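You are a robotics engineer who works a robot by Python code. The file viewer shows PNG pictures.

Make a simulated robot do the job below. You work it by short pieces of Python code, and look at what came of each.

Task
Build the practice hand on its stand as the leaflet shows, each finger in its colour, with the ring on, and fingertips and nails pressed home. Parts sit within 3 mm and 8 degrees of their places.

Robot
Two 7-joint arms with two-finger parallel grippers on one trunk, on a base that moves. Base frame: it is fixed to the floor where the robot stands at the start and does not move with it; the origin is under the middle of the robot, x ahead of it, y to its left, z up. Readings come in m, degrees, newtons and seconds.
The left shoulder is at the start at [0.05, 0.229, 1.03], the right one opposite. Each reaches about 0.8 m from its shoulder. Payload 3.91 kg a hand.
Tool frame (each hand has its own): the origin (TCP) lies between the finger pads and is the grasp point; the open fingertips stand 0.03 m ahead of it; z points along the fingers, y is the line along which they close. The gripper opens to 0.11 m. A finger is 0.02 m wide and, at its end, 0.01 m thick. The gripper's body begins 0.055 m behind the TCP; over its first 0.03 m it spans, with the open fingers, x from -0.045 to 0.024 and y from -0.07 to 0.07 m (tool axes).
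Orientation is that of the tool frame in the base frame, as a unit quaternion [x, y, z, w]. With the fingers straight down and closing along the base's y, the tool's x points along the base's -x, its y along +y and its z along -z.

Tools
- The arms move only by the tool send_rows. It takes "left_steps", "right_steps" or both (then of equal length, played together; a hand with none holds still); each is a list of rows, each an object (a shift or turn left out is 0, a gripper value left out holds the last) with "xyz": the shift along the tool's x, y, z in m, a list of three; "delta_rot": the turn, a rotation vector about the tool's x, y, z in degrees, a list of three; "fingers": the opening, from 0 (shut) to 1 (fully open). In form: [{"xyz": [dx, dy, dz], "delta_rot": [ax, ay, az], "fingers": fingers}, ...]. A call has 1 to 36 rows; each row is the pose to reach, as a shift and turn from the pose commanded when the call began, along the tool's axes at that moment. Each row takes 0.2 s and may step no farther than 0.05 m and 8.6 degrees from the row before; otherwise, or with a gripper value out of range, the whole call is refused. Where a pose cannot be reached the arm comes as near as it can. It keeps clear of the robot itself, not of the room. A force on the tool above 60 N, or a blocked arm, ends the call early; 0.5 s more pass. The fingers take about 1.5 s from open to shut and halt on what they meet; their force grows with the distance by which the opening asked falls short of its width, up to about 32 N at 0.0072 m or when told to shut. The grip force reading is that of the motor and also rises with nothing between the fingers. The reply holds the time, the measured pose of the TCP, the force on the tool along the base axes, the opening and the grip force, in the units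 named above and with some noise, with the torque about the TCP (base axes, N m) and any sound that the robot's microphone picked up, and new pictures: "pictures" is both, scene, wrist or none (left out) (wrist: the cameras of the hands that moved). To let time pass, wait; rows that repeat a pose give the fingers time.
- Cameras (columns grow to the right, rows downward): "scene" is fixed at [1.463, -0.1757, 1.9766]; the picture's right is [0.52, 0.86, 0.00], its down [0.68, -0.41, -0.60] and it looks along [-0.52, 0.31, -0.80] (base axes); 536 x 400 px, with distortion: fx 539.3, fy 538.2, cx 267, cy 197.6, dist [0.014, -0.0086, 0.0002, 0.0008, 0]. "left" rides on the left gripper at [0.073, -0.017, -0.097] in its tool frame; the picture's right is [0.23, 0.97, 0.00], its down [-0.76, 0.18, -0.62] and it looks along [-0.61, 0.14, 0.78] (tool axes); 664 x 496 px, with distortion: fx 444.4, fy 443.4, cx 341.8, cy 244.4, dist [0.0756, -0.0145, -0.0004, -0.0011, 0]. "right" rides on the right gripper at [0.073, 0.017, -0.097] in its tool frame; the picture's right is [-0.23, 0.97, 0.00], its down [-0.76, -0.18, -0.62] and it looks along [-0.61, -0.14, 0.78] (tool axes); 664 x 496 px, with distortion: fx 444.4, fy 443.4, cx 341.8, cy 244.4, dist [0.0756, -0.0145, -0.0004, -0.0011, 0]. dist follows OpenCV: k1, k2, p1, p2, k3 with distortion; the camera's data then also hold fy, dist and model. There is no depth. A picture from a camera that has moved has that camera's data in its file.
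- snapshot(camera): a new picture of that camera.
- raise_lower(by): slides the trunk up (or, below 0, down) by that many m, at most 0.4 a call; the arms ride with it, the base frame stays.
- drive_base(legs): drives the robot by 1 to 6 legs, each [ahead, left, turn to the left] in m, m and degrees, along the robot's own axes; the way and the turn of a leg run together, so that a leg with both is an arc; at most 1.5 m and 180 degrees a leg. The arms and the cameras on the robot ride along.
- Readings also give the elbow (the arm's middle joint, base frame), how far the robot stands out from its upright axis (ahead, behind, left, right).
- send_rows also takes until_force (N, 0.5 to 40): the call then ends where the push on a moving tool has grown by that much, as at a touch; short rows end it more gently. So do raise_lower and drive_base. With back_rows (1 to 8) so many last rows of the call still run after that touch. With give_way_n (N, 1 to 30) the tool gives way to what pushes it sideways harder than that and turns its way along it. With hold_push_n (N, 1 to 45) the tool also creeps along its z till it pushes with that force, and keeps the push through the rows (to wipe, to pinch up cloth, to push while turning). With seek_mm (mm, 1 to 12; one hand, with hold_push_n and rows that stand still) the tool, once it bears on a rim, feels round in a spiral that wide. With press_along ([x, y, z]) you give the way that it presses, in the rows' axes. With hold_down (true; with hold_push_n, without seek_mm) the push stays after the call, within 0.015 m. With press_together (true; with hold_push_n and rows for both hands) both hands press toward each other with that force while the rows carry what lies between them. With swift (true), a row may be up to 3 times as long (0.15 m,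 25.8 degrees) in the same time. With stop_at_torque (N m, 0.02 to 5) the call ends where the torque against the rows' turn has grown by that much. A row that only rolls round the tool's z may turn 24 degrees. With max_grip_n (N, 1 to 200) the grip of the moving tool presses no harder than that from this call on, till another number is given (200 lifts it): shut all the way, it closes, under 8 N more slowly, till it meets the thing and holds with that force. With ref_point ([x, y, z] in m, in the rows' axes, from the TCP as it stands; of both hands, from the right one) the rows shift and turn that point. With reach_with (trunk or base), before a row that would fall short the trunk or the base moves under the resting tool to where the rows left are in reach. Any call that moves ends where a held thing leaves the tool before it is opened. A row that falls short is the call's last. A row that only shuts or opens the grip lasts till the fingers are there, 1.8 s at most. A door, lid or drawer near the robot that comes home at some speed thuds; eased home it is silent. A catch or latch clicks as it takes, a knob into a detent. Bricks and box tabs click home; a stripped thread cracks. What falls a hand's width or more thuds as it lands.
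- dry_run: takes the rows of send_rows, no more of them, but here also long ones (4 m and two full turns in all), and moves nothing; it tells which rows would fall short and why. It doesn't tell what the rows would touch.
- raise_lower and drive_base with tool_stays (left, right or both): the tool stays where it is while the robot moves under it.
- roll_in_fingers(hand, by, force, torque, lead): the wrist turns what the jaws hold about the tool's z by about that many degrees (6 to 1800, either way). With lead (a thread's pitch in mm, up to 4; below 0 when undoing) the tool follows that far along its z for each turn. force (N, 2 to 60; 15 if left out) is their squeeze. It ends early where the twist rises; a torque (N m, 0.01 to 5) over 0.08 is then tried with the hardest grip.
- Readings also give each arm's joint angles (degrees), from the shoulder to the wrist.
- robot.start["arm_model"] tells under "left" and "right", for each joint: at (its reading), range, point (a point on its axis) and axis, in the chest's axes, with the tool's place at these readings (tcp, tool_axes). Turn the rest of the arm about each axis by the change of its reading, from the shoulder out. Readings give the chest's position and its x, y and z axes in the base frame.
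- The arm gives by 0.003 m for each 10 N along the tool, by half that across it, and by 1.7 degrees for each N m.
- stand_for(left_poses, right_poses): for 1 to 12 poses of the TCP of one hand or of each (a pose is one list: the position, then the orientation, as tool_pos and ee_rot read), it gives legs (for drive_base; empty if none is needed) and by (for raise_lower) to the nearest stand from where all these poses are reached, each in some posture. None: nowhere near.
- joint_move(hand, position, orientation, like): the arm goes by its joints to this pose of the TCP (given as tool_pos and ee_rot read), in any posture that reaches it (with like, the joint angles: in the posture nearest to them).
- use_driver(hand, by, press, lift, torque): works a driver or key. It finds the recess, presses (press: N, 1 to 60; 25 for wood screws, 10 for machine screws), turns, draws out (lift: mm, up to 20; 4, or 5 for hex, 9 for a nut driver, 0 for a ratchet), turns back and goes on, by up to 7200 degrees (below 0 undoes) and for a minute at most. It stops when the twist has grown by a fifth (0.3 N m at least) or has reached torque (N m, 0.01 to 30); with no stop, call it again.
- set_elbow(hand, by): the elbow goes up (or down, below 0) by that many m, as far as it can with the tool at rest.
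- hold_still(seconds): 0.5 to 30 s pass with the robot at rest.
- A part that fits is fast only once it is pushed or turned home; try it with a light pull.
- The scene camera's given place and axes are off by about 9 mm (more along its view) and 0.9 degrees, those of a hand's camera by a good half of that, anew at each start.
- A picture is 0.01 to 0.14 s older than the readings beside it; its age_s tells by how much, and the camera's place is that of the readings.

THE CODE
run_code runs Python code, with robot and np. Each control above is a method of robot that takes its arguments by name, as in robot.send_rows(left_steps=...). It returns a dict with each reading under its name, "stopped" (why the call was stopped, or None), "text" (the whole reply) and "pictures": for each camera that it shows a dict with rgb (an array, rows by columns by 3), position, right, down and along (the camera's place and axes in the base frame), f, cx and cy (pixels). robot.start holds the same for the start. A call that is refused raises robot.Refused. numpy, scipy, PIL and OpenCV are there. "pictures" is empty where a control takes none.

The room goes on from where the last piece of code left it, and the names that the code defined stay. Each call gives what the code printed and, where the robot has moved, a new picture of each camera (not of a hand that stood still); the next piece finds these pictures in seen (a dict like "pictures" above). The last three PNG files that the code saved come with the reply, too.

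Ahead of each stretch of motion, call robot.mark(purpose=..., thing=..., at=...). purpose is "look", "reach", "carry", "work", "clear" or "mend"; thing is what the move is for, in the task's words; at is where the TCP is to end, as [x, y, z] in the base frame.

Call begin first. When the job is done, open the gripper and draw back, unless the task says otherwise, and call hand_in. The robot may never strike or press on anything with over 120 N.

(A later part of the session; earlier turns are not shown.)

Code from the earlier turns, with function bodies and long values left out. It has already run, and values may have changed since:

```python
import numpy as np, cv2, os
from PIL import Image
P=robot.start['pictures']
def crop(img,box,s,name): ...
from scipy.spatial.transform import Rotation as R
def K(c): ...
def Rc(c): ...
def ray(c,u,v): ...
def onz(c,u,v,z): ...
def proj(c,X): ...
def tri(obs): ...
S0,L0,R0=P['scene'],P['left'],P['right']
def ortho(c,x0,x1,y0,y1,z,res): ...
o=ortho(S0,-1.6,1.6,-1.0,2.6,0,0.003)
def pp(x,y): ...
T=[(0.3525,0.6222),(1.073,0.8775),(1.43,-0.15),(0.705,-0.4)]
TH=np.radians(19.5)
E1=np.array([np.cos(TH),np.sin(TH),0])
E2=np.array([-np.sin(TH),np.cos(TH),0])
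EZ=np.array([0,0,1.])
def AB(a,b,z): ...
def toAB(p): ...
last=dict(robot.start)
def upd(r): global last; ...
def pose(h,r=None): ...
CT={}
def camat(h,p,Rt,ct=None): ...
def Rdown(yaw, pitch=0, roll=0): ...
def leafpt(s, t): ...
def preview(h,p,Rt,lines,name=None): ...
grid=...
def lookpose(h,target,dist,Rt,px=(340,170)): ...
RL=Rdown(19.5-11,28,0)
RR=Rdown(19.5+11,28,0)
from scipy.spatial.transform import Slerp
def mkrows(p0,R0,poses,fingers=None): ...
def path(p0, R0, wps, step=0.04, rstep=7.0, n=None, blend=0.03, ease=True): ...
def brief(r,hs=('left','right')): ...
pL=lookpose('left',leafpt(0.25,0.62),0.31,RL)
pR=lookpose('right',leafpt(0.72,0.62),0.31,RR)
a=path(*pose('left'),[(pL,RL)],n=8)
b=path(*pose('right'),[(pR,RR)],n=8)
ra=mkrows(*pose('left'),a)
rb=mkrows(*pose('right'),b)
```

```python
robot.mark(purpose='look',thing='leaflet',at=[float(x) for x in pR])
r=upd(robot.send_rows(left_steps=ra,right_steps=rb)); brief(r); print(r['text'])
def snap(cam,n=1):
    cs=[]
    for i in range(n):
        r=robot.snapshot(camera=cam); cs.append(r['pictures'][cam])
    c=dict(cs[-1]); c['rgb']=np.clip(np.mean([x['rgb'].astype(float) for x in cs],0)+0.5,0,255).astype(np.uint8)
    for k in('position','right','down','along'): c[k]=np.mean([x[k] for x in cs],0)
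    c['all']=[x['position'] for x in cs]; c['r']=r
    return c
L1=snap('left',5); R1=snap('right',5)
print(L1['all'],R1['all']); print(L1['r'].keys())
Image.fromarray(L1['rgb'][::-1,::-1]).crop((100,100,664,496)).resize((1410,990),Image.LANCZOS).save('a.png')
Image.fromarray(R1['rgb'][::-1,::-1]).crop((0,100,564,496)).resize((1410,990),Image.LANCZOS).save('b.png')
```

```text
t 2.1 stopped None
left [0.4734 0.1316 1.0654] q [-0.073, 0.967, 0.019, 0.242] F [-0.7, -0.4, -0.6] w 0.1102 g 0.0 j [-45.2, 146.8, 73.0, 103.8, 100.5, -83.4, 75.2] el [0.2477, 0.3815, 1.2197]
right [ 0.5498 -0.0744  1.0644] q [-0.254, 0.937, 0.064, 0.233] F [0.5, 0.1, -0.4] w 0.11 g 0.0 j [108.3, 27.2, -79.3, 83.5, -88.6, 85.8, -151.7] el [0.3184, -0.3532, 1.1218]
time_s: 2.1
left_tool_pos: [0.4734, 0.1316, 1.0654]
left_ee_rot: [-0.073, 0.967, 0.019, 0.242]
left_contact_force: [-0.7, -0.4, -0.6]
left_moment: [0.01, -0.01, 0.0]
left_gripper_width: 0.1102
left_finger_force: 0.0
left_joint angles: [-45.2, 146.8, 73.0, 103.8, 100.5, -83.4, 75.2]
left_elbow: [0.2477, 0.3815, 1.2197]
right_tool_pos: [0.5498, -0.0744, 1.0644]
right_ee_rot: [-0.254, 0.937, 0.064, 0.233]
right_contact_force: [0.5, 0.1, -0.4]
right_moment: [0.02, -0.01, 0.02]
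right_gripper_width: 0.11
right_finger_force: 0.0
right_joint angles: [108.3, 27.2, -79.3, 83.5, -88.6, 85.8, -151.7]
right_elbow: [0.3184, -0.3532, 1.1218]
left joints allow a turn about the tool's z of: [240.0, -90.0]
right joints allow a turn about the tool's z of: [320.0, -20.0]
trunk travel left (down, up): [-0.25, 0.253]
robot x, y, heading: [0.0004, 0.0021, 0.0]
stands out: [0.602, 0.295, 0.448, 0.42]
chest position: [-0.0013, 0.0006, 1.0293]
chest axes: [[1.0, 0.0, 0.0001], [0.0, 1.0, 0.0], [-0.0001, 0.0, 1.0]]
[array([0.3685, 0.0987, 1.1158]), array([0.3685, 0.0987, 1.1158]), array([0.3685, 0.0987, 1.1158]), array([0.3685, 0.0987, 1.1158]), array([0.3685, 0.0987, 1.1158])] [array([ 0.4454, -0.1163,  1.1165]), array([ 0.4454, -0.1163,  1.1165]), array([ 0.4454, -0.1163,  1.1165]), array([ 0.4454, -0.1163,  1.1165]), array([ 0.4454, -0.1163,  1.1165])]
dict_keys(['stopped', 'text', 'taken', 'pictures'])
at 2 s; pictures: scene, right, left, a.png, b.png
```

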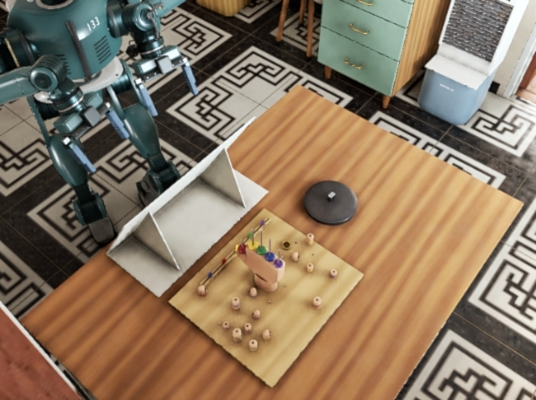

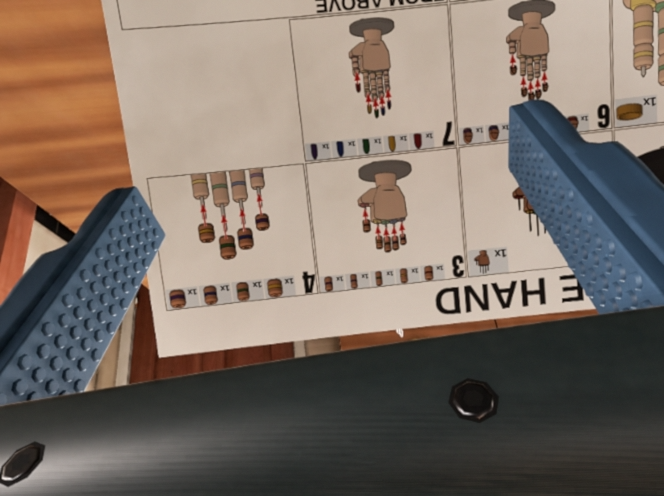

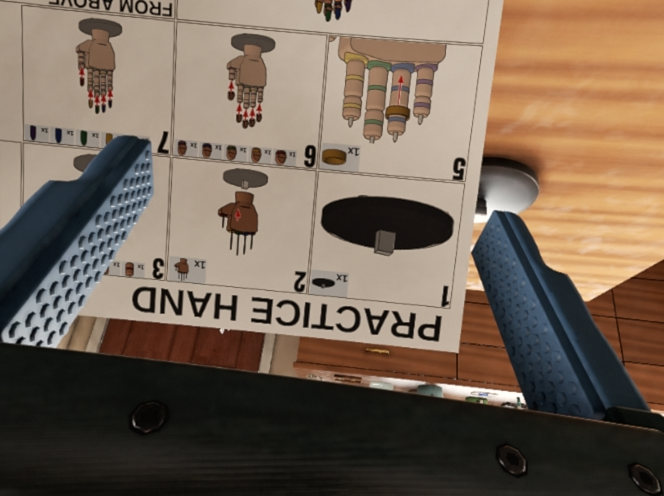

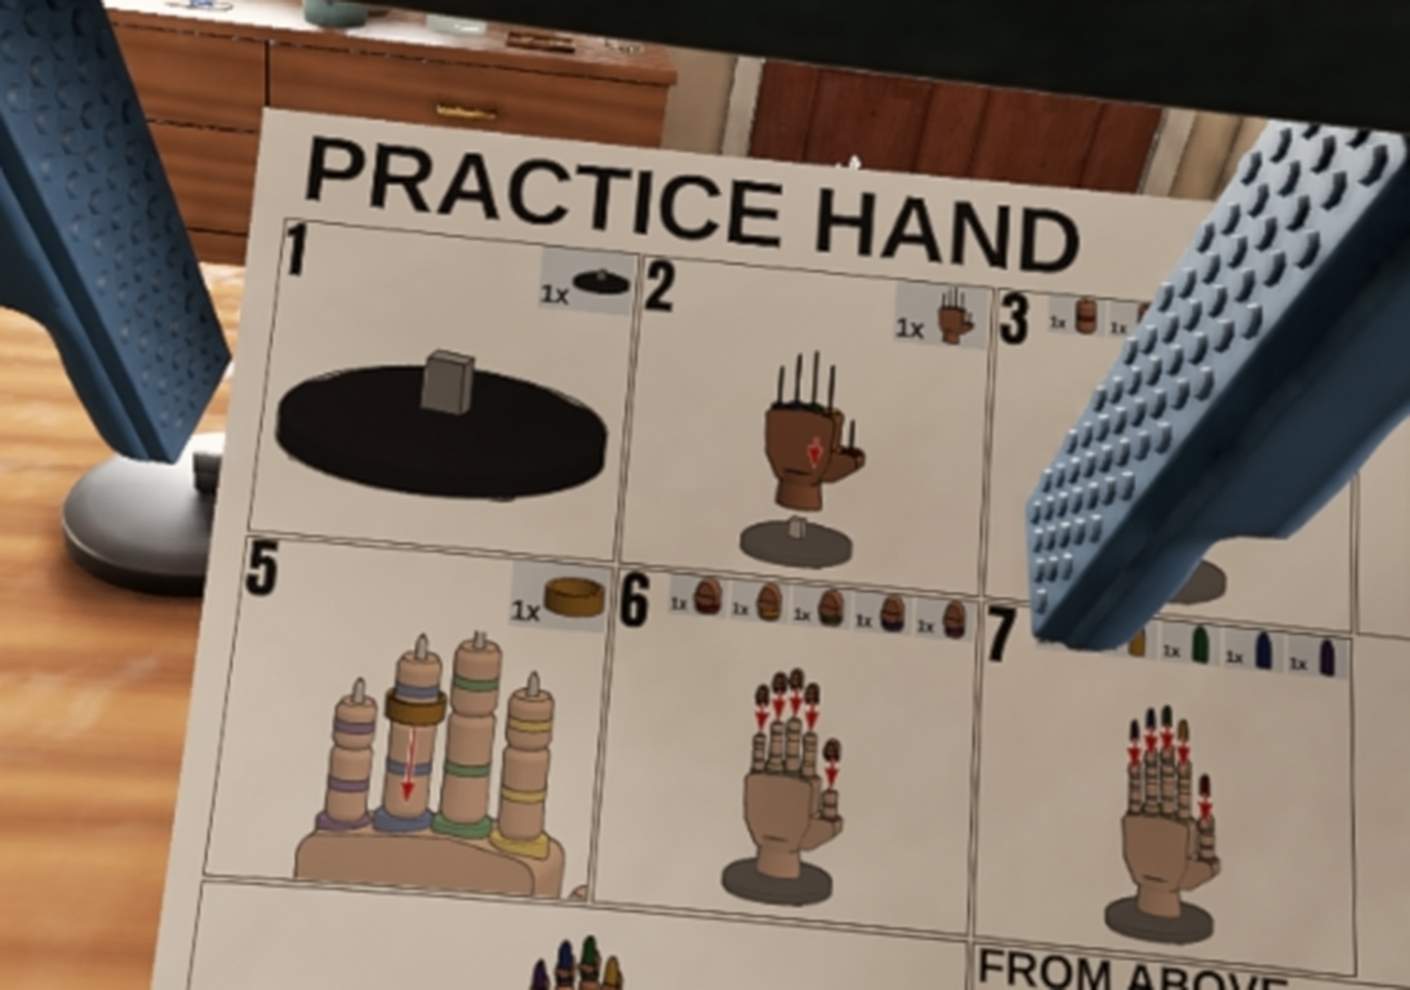

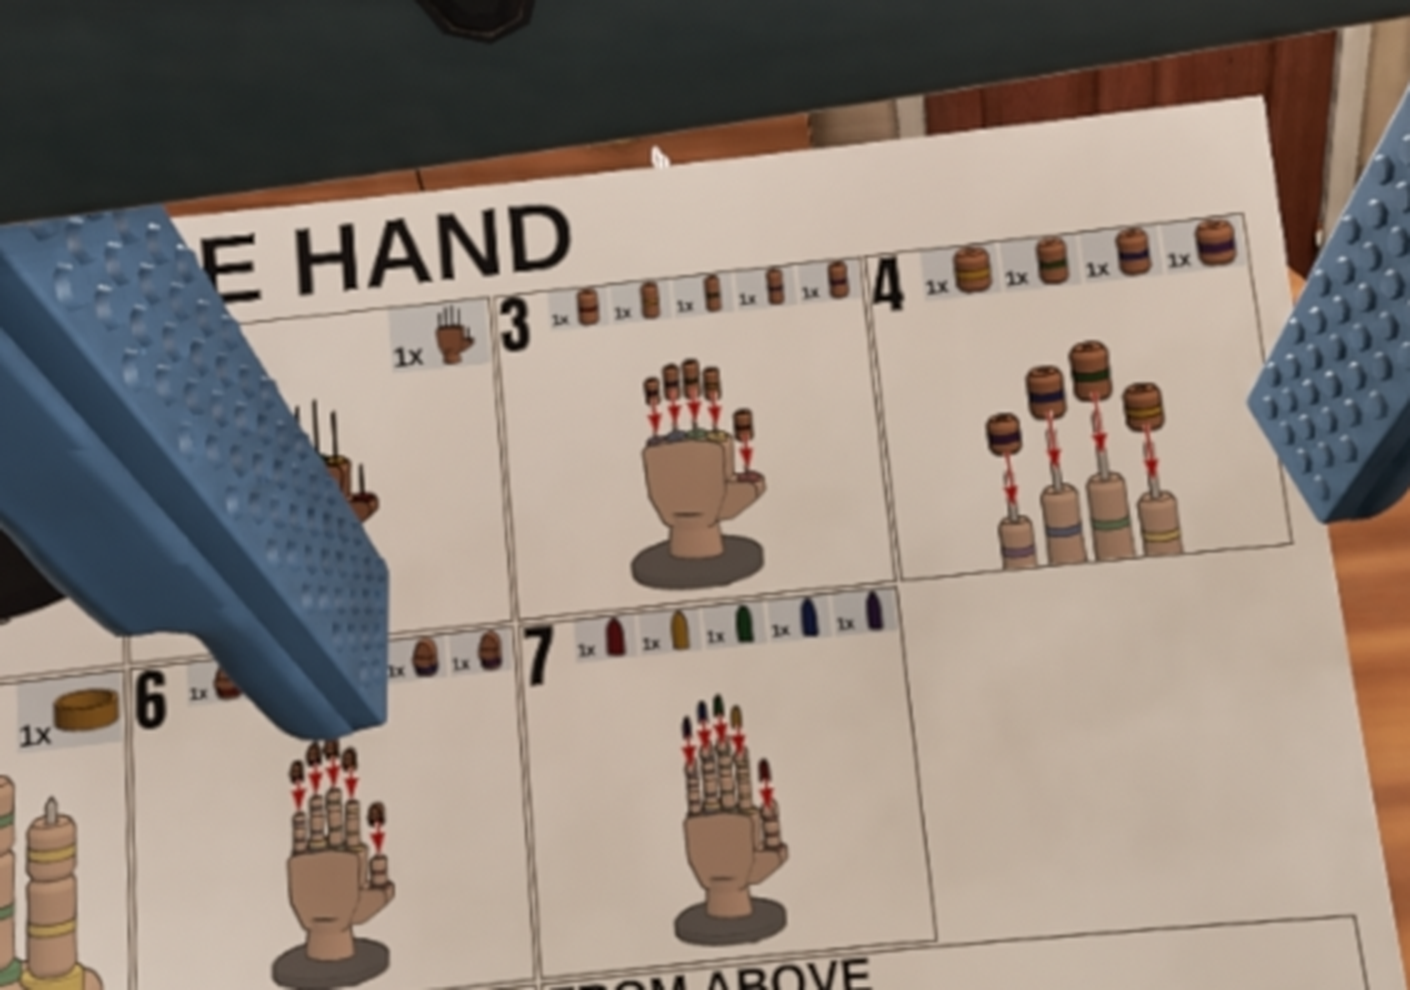

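```python
def fl(c): return c['rgb'][::-1,::-1]
def tile(items,name,H=500,cols=None):
    ims=[]
    for img,box in items:
        x0,y0,x1,y1=[int(round(v)) for v in box]; im=Image.fromarray(img).crop((x0,y0,x1,y1)); s=H/im.height
        ims.append(im.resize((int(im.width*s),H),Image.BICUBIC))
    cols=cols or len(ims); rows=[ims[i:i+cols] for i in range(0,len(ims),cols)]
    W=max(sum(i.width+4 for i in r) for r in rows); out=Image.new('RGB',(W,(H+4)*len(rows)))
    for j,r_ in enumerate(rows):
        x=0
        for i in r_: out.paste(i,(x,j*(H+4))); x+=i.width+4
    out.save(name)
def gam(img,g=0.7): return (255*(img/255.)**g).astype(np.uint8)
l=gam(fl(L1)); rr=gam(fl(R1))
tile([(l,(345,325,495,465)),(l,(490,345,645,485)),(l,(295,465,365,496))],'a.png',H=600,cols=2)
tile([(gam(fl(R0)),(245,210,335,295)),(gam(fl(R0)),(175,155,245,235)),(rr,(225,325,365,360)),(l,(360,322,492,360))],'b.png',H=330,cols=2)
tile([(l,(385,360,450,430)),(l,(535,375,600,445)),(rr,(255,372,325,442)),(rr,(105,385,175,455))],'c.png',H=600,cols=2)
```

```text
at 2 s; pictures: a.png, c.png
```

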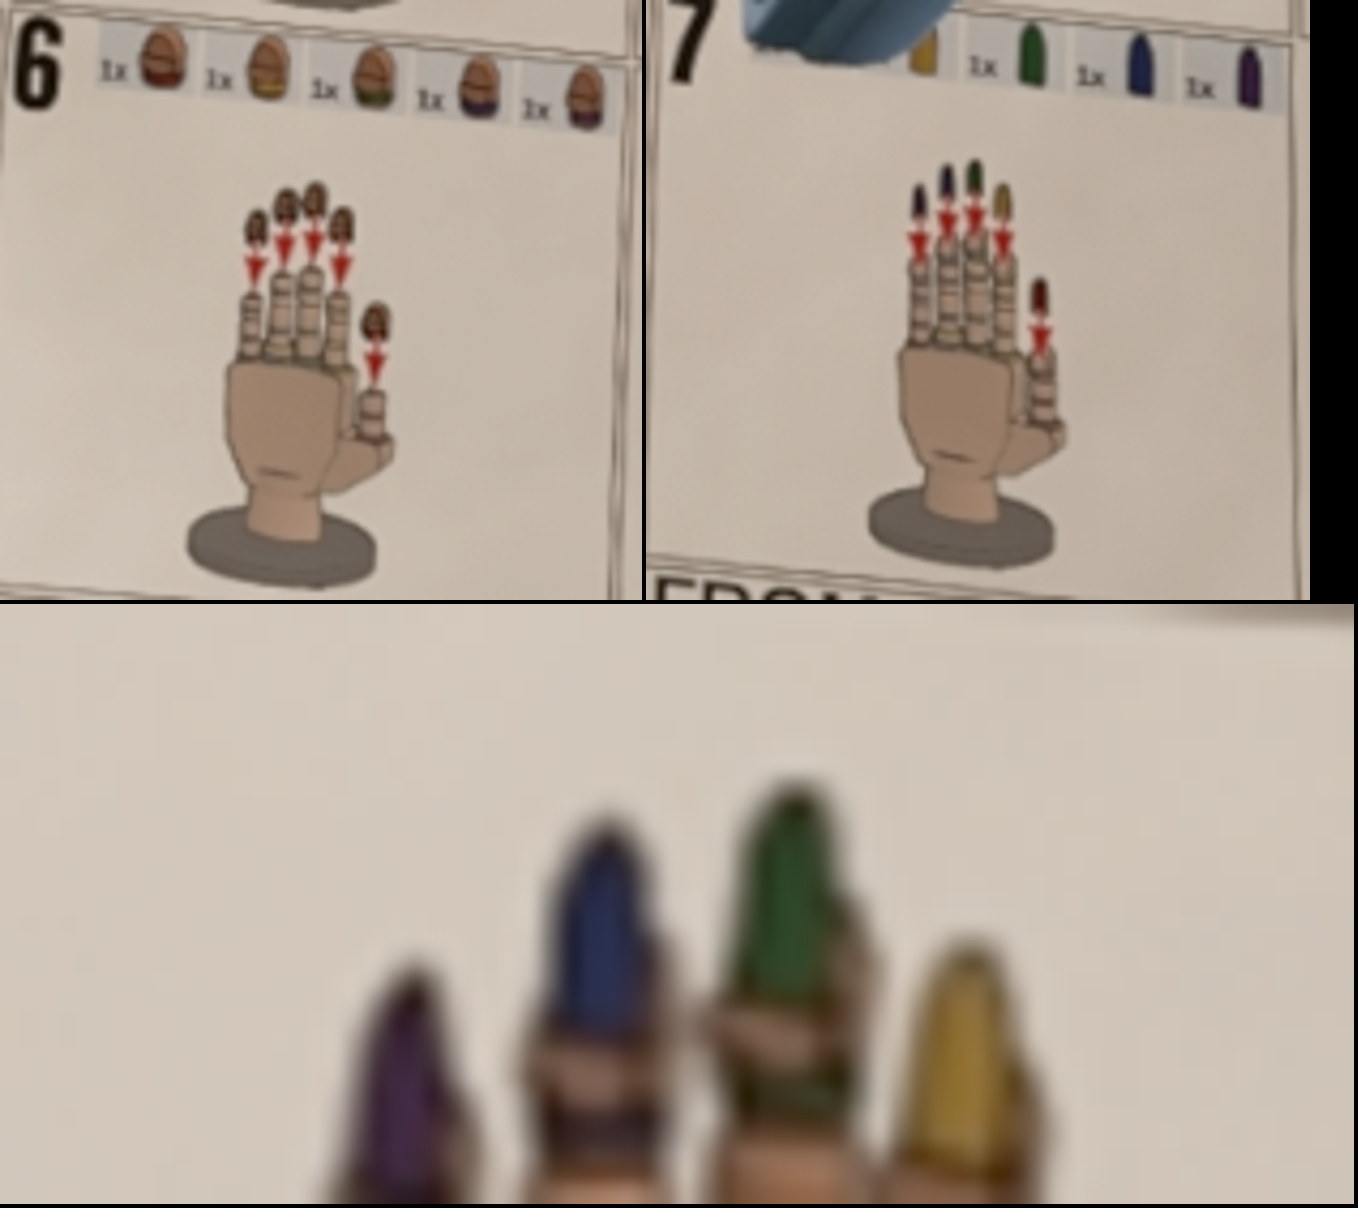

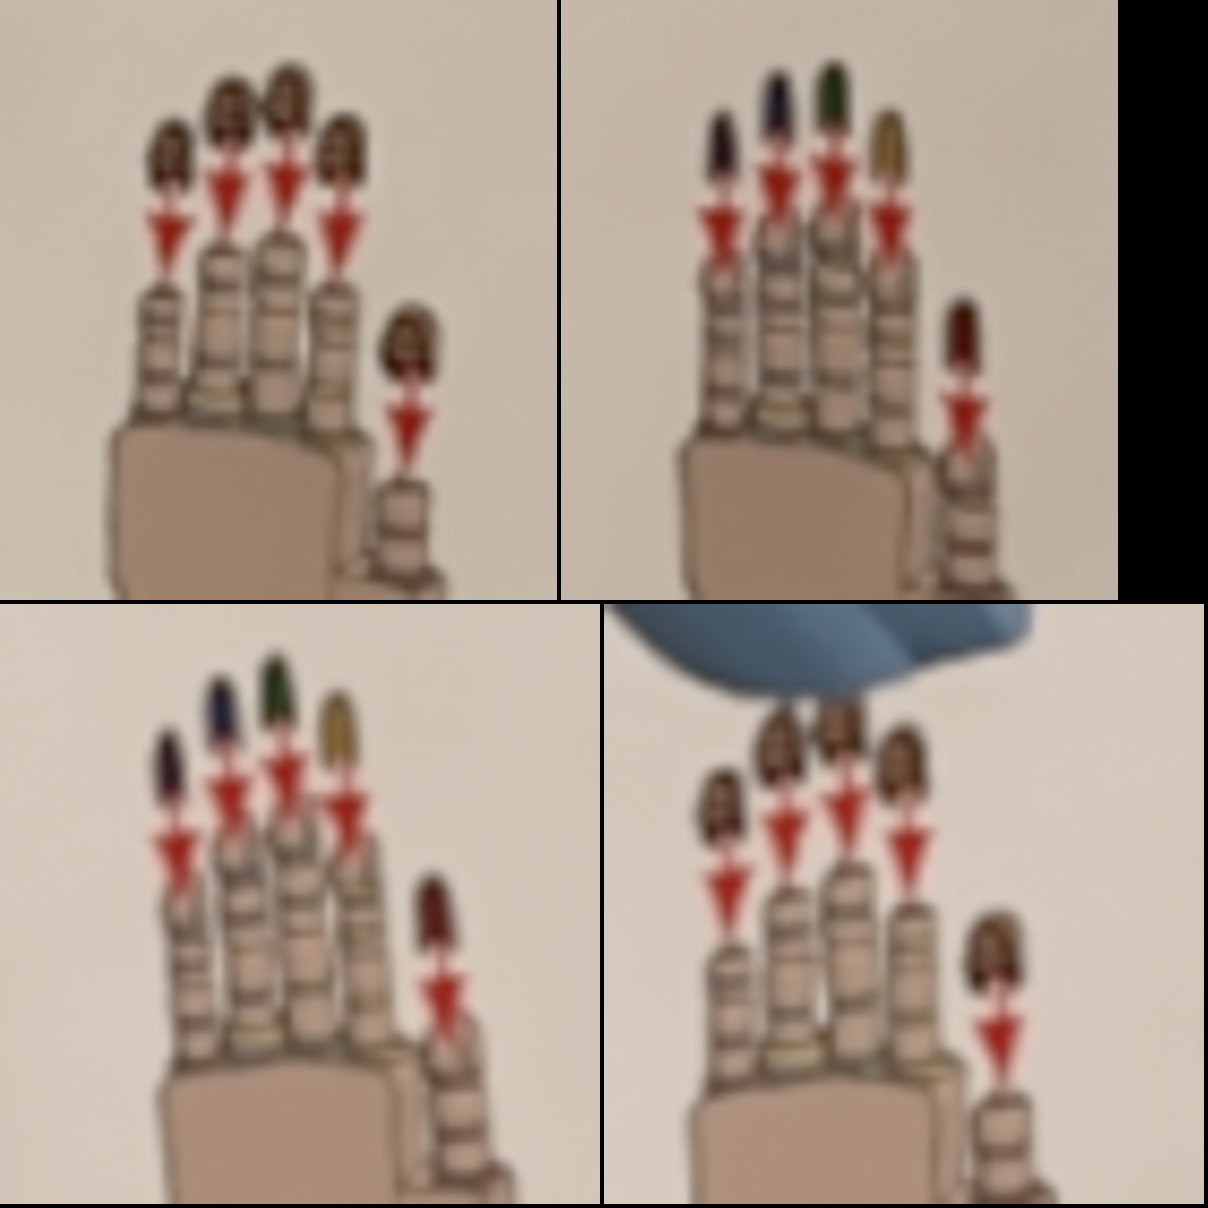

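```python
tile([(gam(fl(R0)),(245,210,335,295))],'a.png',H=800)
tile([(l,(360,322,492,360)),(rr,(225,325,365,360)),(rr,(215,195,350,235)),(rr,(365,180,500,225))],'b.png',H=250,cols=1)
tile([(l,(200,340,345,465))],'c.png',H=900)
```

```text
at 2 s; pictures: a.png, b.png, c.png
```

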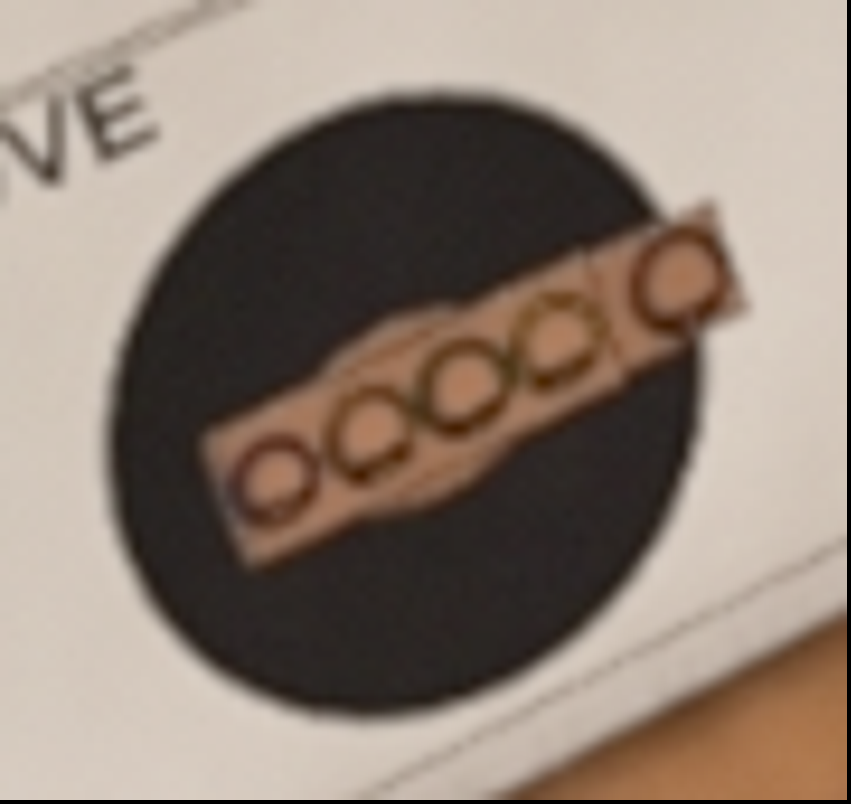

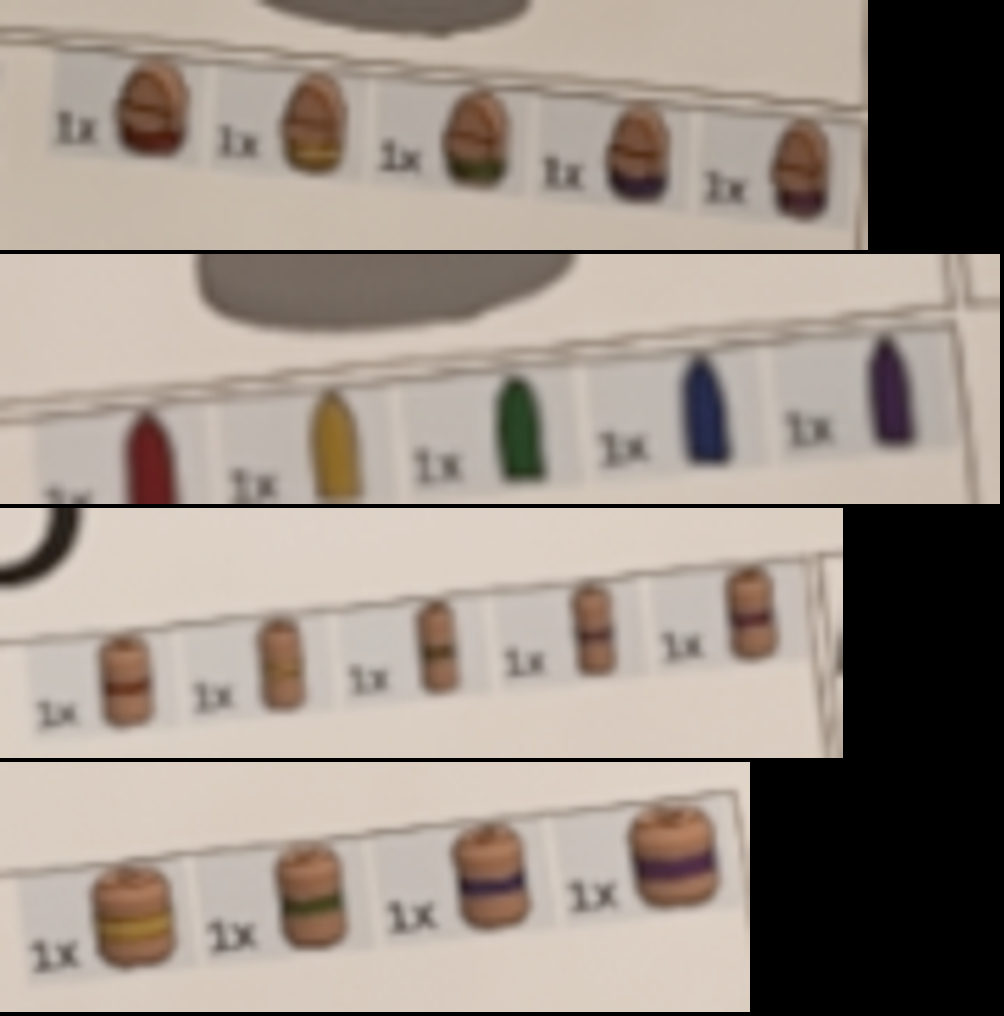

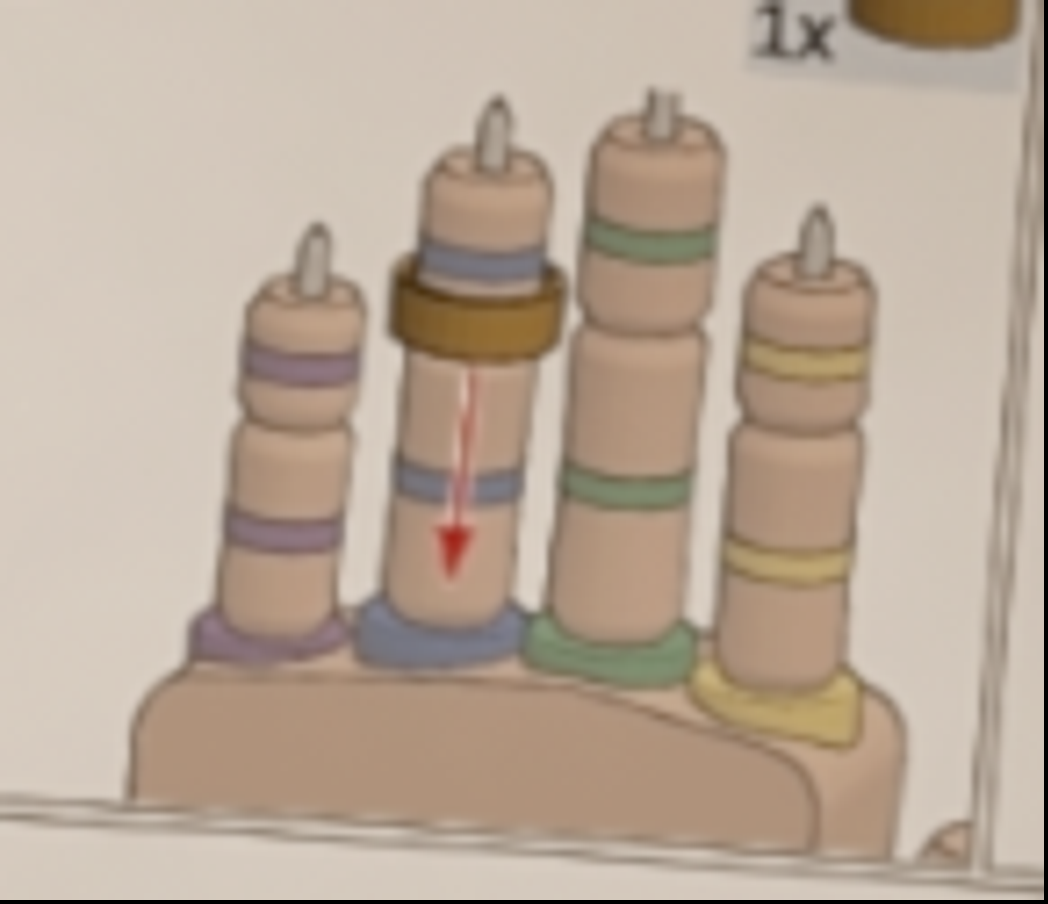

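```python
def raw(u,v,off,s=2.5): return (663.5-(u/s+off[0]),495.5-(v/s+off[1]))
for n,a_,b_ in [('dresser edge',(665,120),(810,125)),('door edge',(755,100),(925,115)),('door edge r',(1152,150),(1335,70)),('split',(268,100),(418,182))]:
    X,e=tri([(L1,*raw(*a_,(100,100))),(R1,*raw(*b_,(0,100)))]); print(n,toAB(X),e)
print('leaf top?',toAB(tri([(L1,*raw(1080,270,(100,100))),(R1,*raw(570,262,(0,100)))])[0]))
for n,a_,b_ in [('3',(993,290),(492,297)),('7',(977,600),(516,622)),('7b',(972,940),(540,977))]:
    X,e=tri([(L1,*raw(*a_,(100,100))),(R1,*raw(*b_,(0,100)))]); print(n,toAB(X),e)
AM=robot.start['arm_model']
def fk(h,q,full=False):
    m=AM[h]; T=np.eye(4); pts=[]; axs=[]
    for i in range(7):
        a=np.array(m['axis'][i]); a=a/np.linalg.norm(a); p=np.array(m['point'][i])
        pts.append(T[:3,:3]@p+T[:3,3]); axs.append(T[:3,:3]@a)
        Ri=R.from_rotvec(a*np.radians(q[i]-m['at'][i])).as_matrix(); Ti=np.eye(4); Ti[:3,:3]=Ri; Ti[:3,3]=p-Ri@p; T=T@Ti
    p=T[:3,:3]@np.array(m['tcp'])+T[:3,3]; Rt=T[:3,:3]@np.array(m['tool_axes']).T
    return (p,Rt,np.array(pts),np.array(axs)) if full else (p,Rt)
for h in('left','right'):
    p,Rt,pts,axs=fk(h,last[h+'_joint angles'],True); print(p+last['chest position'],last[h+'_tool_pos'],R.from_matrix(Rt).as_quat(),pts[3]+last['chest position'])
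    p,Rt,pts,axs=fk(h,[0]*7,True); print('zero',p,'\n',Rt,'\n',pts,'\n',axs)
```

```text
dresser edge [ 2.4535 -0.2488  0.7209] [0.017, 0.017]
door edge [ 2.5332 -0.4449  0.7302] [0.0538, 0.0538]
door edge r [ 2.5692 -1.2207  0.7092] [0.0478, 0.0478]
split [2.3907 0.4656 0.6982] [0.0083, 0.0083]
leaf top? [ 0.6873 -0.1849  1.027 ]
3 [ 0.6846 -0.1615  1.0197] [0.0025, 0.0025]
7 [ 0.6393 -0.1621  0.9422] [0.0046, 0.0046]
7b [ 0.5925 -0.1641  0.8666] [0.0059, 0.0059]
[0.473  0.1318 1.0648] [0.4734, 0.1316, 1.0654] [-0.0729  0.9672  0.0195  0.2424] [0.2443 0.3834 1.2153]
zero [ 0.0499  0.2289 -0.8001] 
 [[-1.      0.0001  0.    ]
 [ 0.0001  1.     -0.0001]
 [-0.     -0.0001 -1.    ]] 
 [[ 0.05    0.1646  0.    ]
 [ 0.05    0.229   0.    ]
 [ 0.05    0.229  -0.093 ]
 [ 0.07    0.229  -0.31  ]
 [ 0.0499  0.229  -0.406 ]
 [ 0.0499  0.2289 -0.6101]
 [ 0.0499  0.2289 -0.6651]] 
 [[ 0.     -1.      0.    ]
 [ 1.      0.     -0.    ]
 [ 0.      0.0001  1.    ]
 [-0.0001 -1.      0.0001]
 [-0.      0.0001  1.    ]
 [-0.0001 -1.      0.    ]
 [-0.      0.0001  1.    ]]
[ 0.5486 -0.0735  1.0631] [0.5498, -0.0744, 1.0644] [-0.2536  0.9369  0.0641  0.232 ] [ 0.3178 -0.3525  1.1222]
zero [ 0.05   -0.2289 -0.7999] 
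 [[-1.     -0.0001  0.0001]
 [-0.0001  1.      0.    ]
 [-0.0001  0.     -1.    ]] 
 [[ 0.05   -0.1646  0.    ]
 [ 0.05   -0.229   0.    ]
 [ 0.05   -0.229  -0.093 ]
 [ 0.0701 -0.229  -0.31  ]
 [ 0.05   -0.2289 -0.4059]
 [ 0.05   -0.2289 -0.6099]
 [ 0.05   -0.2289 -0.6649]] 
 [[ 0.     -1.      0.    ]
 [-1.      0.     -0.    ]
 [ 0.      0.0001 -1.    ]
 [ 0.0001 -1.     -0.0001]
 [ 0.0001  0.0001 -1.    ]
 [ 0.0001 -1.     -0.0001]
 [ 0.0001  0.     -1.    ]]
at 2 s; pictures: none, as the robot has not moved
```

```python
S1=snap('scene',8)
tile([(gam(S1['rgb'],0.6),(0,0,220,260))],'a.png',H=1300)
def ony(c,u,v,y):
    o,d=ray(c,u,v); return o+d*(y-o[1])/d[1]
print('crotch',ony(S1,88,111,0),ony(S1,86,96,0),ony(S1,78,75,0))
im=cv2.resize(gam(S1['rgb'],0.6)[:260,:220],None,fx=5,fy=5,interpolation=cv2.INTER_CUBIC)
for z,col in((0.0,(255,0,0)),(0.5,(0,255,255)),(0.783,(255,255,0)),(1.03,(255,0,255))):
    for k in (0.1,0.2):
        q=proj(S1,[(k,k,z),(k,-k,z),(-k,-k,z),(-k,k,z)])*5+2; cv2.polylines(im,[q.astype(np.int32)],True,col,1)
Image.fromarray(im).save('b.png')
print(last['text'])
```

```text
crotch [-0.0605  0.      0.6335] [0.0291 0.     0.7742] [0.0178 0.     0.8532]
time_s: 2.1
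left_tool_pos: [0.4734, 0.1316, 1.0654]
left_ee_rot: [-0.073, 0.967, 0.019, 0.242]
left_contact_force: [-0.7, -0.4, -0.6]
left_moment: [0.01, -0.01, 0.0]
left_gripper_width: 0.1102
left_finger_force: 0.0
left_joint angles: [-45.2, 146.8, 73.0, 103.8, 100.5, -83.4, 75.2]
left_elbow: [0.2477, 0.3815, 1.2197]
right_tool_pos: [0.5498, -0.0744, 1.0644]
right_ee_rot: [-0.254, 0.937, 0.064, 0.233]
right_contact_force: [0.5, 0.1, -0.4]
right_moment: [0.02, -0.01, 0.02]
right_gripper_width: 0.11
right_finger_force: 0.0
right_joint angles: [108.3, 27.2, -79.3, 83.5, -88.6, 85.8, -151.7]
right_elbow: [0.3184, -0.3532, 1.1218]
left joints allow a turn about the tool's z of: [240.0, -90.0]
right joints allow a turn about the tool's z of: [320.0, -20.0]
trunk travel left (down, up): [-0.25, 0.253]
robot x, y, heading: [0.0004, 0.0021, 0.0]
stands out: [0.602, 0.295, 0.448, 0.42]
chest position: [-0.0013, 0.0006, 1.0293]
chest axes: [[1.0, 0.0, 0.0001], [0.0, 1.0, 0.0], [-0.0001, 0.0, 1.0]]
at 2 s; pictures: a.png, b.png
```

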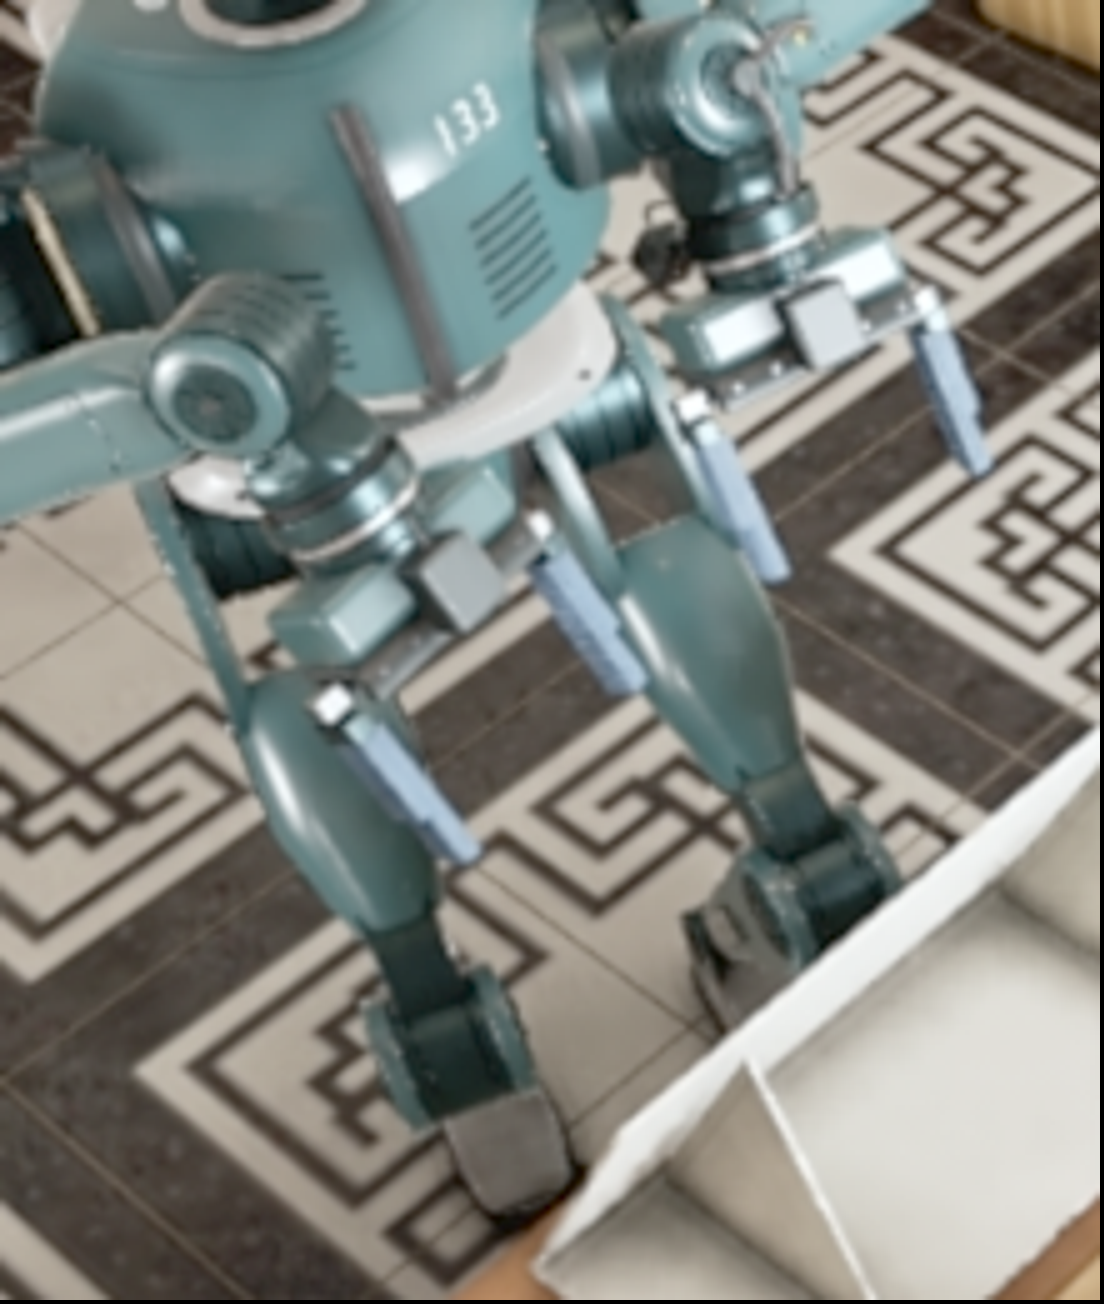

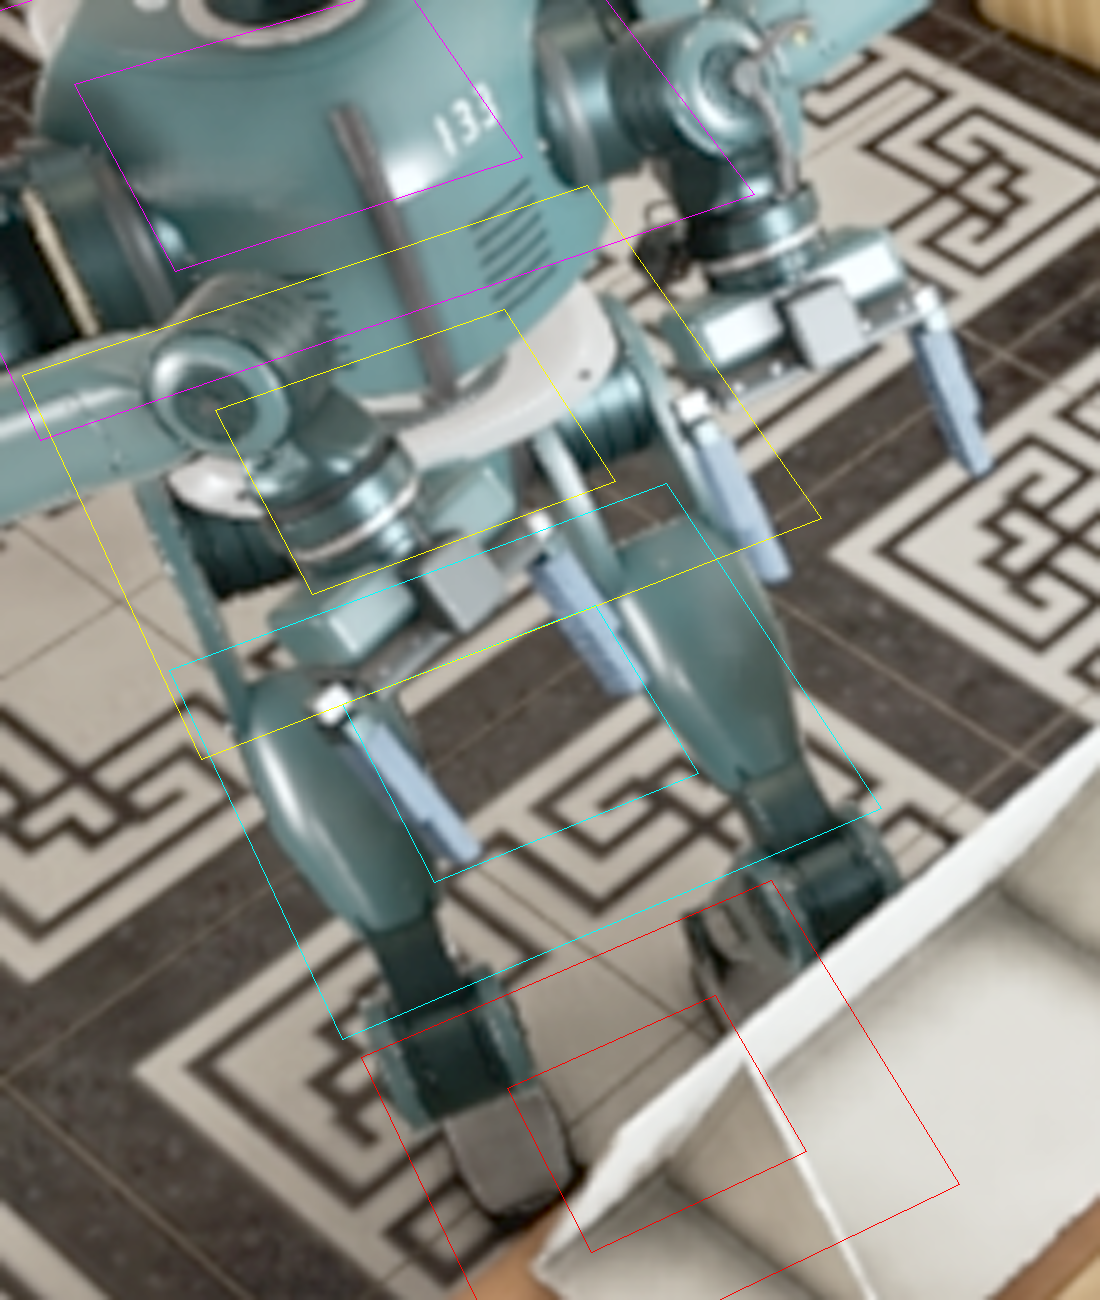

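```python
def pq(p,Rt): return [float(x) for x in p]+[float(x) for x in R.from_matrix(Rt).as_quat()]
def sf(poses,h='right'):
    r=robot.stand_for(**{h+'_poses':poses}); 
    out={k:v for k,v in r.items() if k not in('pictures',)}
    return out
for nm,ps in dict(stand=[AB(0.896,0.136,0.95)],far=[AB(1.05,-0.3,0.82)],all=[AB(0.896,0.136,1.02),AB(1.03,-0.3,0.82),AB(0.79,-0.28,0.83),AB(0.79,-0.02,0.83)],veryfar=[AB(1.25,-0.2,0.82)]).items():
    print(nm,sf([pq(p,Rdown(19.5+90)) for p in ps]))
# shelf
X,e=tri([(L0,*raw(1140,805,(0,0),2)),(R0,*raw(718,706,(0,0),2))]); print('board corner',toAB(X),e)
X,e=tri([(L0,*raw(862,835,(0,0),2)),(R0,*raw(473,856,(0,0),2))]); print('board corner2',toAB(X),e)
X,e=tri([(L0,*raw(1210,810,(0,0),2)),(R0,*raw(768,690,(0,0),2))]); print('shelf corner',toAB(X),e)
```

```text
stand {'stopped': None, 'text': 'legs: [[0.225, 0.225, 0.0], [0.0, 0.0, 60.0]]\nby: 0.0', 'legs': [[0.225, 0.225, 0.0], [0.0, 0.0, 60.0]], 'by': 0.0}
far {'stopped': None, 'text': 'legs: [[0.375, -0.15, 0.0], [0.0, 0.0, 90.0]]\nby: 0.0', 'legs': [[0.375, -0.15, 0.0], [0.0, 0.0, 90.0]], 'by': 0.0}
all {'stopped': None, 'text': 'legs: [[0.3, 0.075, 0.0], [0.0, 0.0, 90.0]]\nby: 0.0', 'legs': [[0.3, 0.075, 0.0], [0.0, 0.0, 90.0]], 'by': 0.0}
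veryfar {'stopped': None, 'text': 'legs: None\nby: None', 'legs': None, 'by': None}
board corner [ 0.7461 -0.5467 -0.0204] [0.0085, 0.0085]
board corner2 [ 0.7263 -0.1563  0.036 ] [0.0064, 0.0064]
shelf corner [ 0.7202 -0.6121  0.0097] [0.0114, 0.0114]
at 2 s; pictures: scene
```

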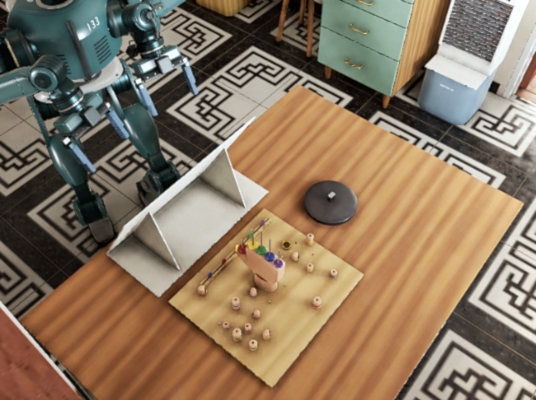

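```python
import time
t0=time.time()
for at in (0.85,0.9,0.95,1.0,1.05):
    for b0 in (0.1,-0.1):
        r=robot.stand_for(left_poses=[pq(AB(at,b0+0.229,0.84),Rdown(19.5))],right_poses=[pq(AB(at,b0-0.229,0.84),Rdown(19.5))])
        if r['legs']:
            l=r['legs']; print(at,b0,l,r['by'],toAB([l[0][0],l[0][1],0]),sum(x[2] for x in l)-19.5)
        else: print(at,b0,r['legs'])
print(time.time()-t0)
```

```text
0.85 0.1 [[0.3, 0.15, 0.0], [0.0, 0.0, 15.0]] 0.0 [0.3329 0.0413 0.    ] -4.5
0.85 -0.1 [[0.375, 0.0, 0.0], [0.0, 0.0, 15.0]] 0.0 [ 0.3535 -0.1252  0.    ] -4.5
0.9 0.1 [[0.3, 0.225, 0.0], [0.0, 0.0, 15.0]] 0.0 [0.3579 0.112  0.    ] -4.5
0.9 -0.1 [[0.375, 0.075, 0.0], [0.0, 0.0, 15.0]] 0.0 [ 0.3785 -0.0545  0.    ] -4.5
0.95 0.1 [[0.3, 0.225, 0.0], [0.0, 0.0, 15.0]] 0.0 [0.3579 0.112  0.    ] -4.5
0.95 -0.1 [[0.375, 0.075, 0.0], [0.0, 0.0, 15.0]] 0.0 [ 0.3785 -0.0545  0.    ] -4.5
1.0 0.1 None
1.0 -0.1 None
1.05 0.1 None
1.05 -0.1 None
5.199862957000732
at 2 s; pictures: scene
```

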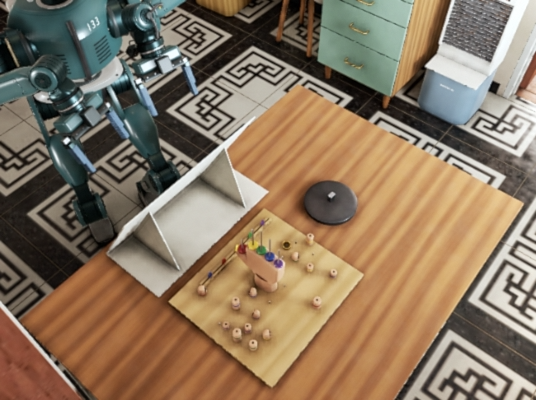

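```python
def q2(at,b0,z=0.84,hd=0,w=0.229):
    d=np.array([np.cos(np.radians(hd)),np.sin(np.radians(hd))]); n=np.array([-d[1],d[0]])
    pl=np.array([at,b0])+w*n; pr=np.array([at,b0])-w*n
    r=robot.stand_for(left_poses=[pq(AB(*pl,z),Rdown(19.5+hd))],right_poses=[pq(AB(*pr,z),Rdown(19.5+hd))])
    if r['legs']:
        l=r['legs']; print(at,b0,z,hd,l,r['by'],toAB([l[0][0],l[0][1],0]),sum(x[2] for x in l)-19.5)
    else: print(at,b0,z,hd,r['legs'],r['by'])
q2(0.6,0.9); q2(1.0,0.9); q2(1.3,0.9); q2(-1.0,0,hd=180); q2(0.97,-0.1); q2(0.98,0.0); q2(0.97,0.1);q2(0.97,0.2); q2(0.98,0.3); q2(0.97,-0.1,z=1.05); q2(1.0,-0.1,z=1.05)
```

```text
0.6 0.9 0.84 0 [[0.0, 0.675, 0.0]] 0.0 [0.2253 0.6363 0.    ] -19.5
1.0 0.9 0.84 0 [[0.3, 0.975, 0.0]] 0.0 [0.6083 0.8189 0.    ] -19.5
1.3 0.9 0.84 0 [[0.525, 1.05, 0.0]] 0.0 [0.8454 0.8145 0.    ] -19.5
-1.0 0 0.84 180 [[-0.825, -0.3, 0.0], [0.0, 0.0, -60.0]] 0.0 [-0.8778 -0.0074  0.    ] -79.5
0.97 -0.1 0.84 0 [[0.375, 0.075, 0.0], [0.0, 0.0, 15.0]] 0.0 [ 0.3785 -0.0545  0.    ] -4.5
0.98 0.0 0.84 0 [[0.375, 0.075, 0.0], [0.0, 0.0, 15.0]] 0.0 [ 0.3785 -0.0545  0.    ] -4.5
0.97 0.1 0.84 0 [[0.3, 0.225, 0.0], [0.0, 0.0, 15.0]] 0.0 [0.3579 0.112  0.    ] -4.5
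0.97 0.2 0.84 0 None None
0.98 0.3 0.84 0 [[0.45, 0.975, 0.0]] 0.0 [0.7497 0.7689 0.    ] -19.5
0.97 -0.1 1.05 0 [[0.375, 0.075, 0.0], [0.0, 0.0, 15.0]] 0.1 [ 0.3785 -0.0545  0.    ] -4.5
1.0 -0.1 1.05 0 None None
at 2 s; pictures: scene
```

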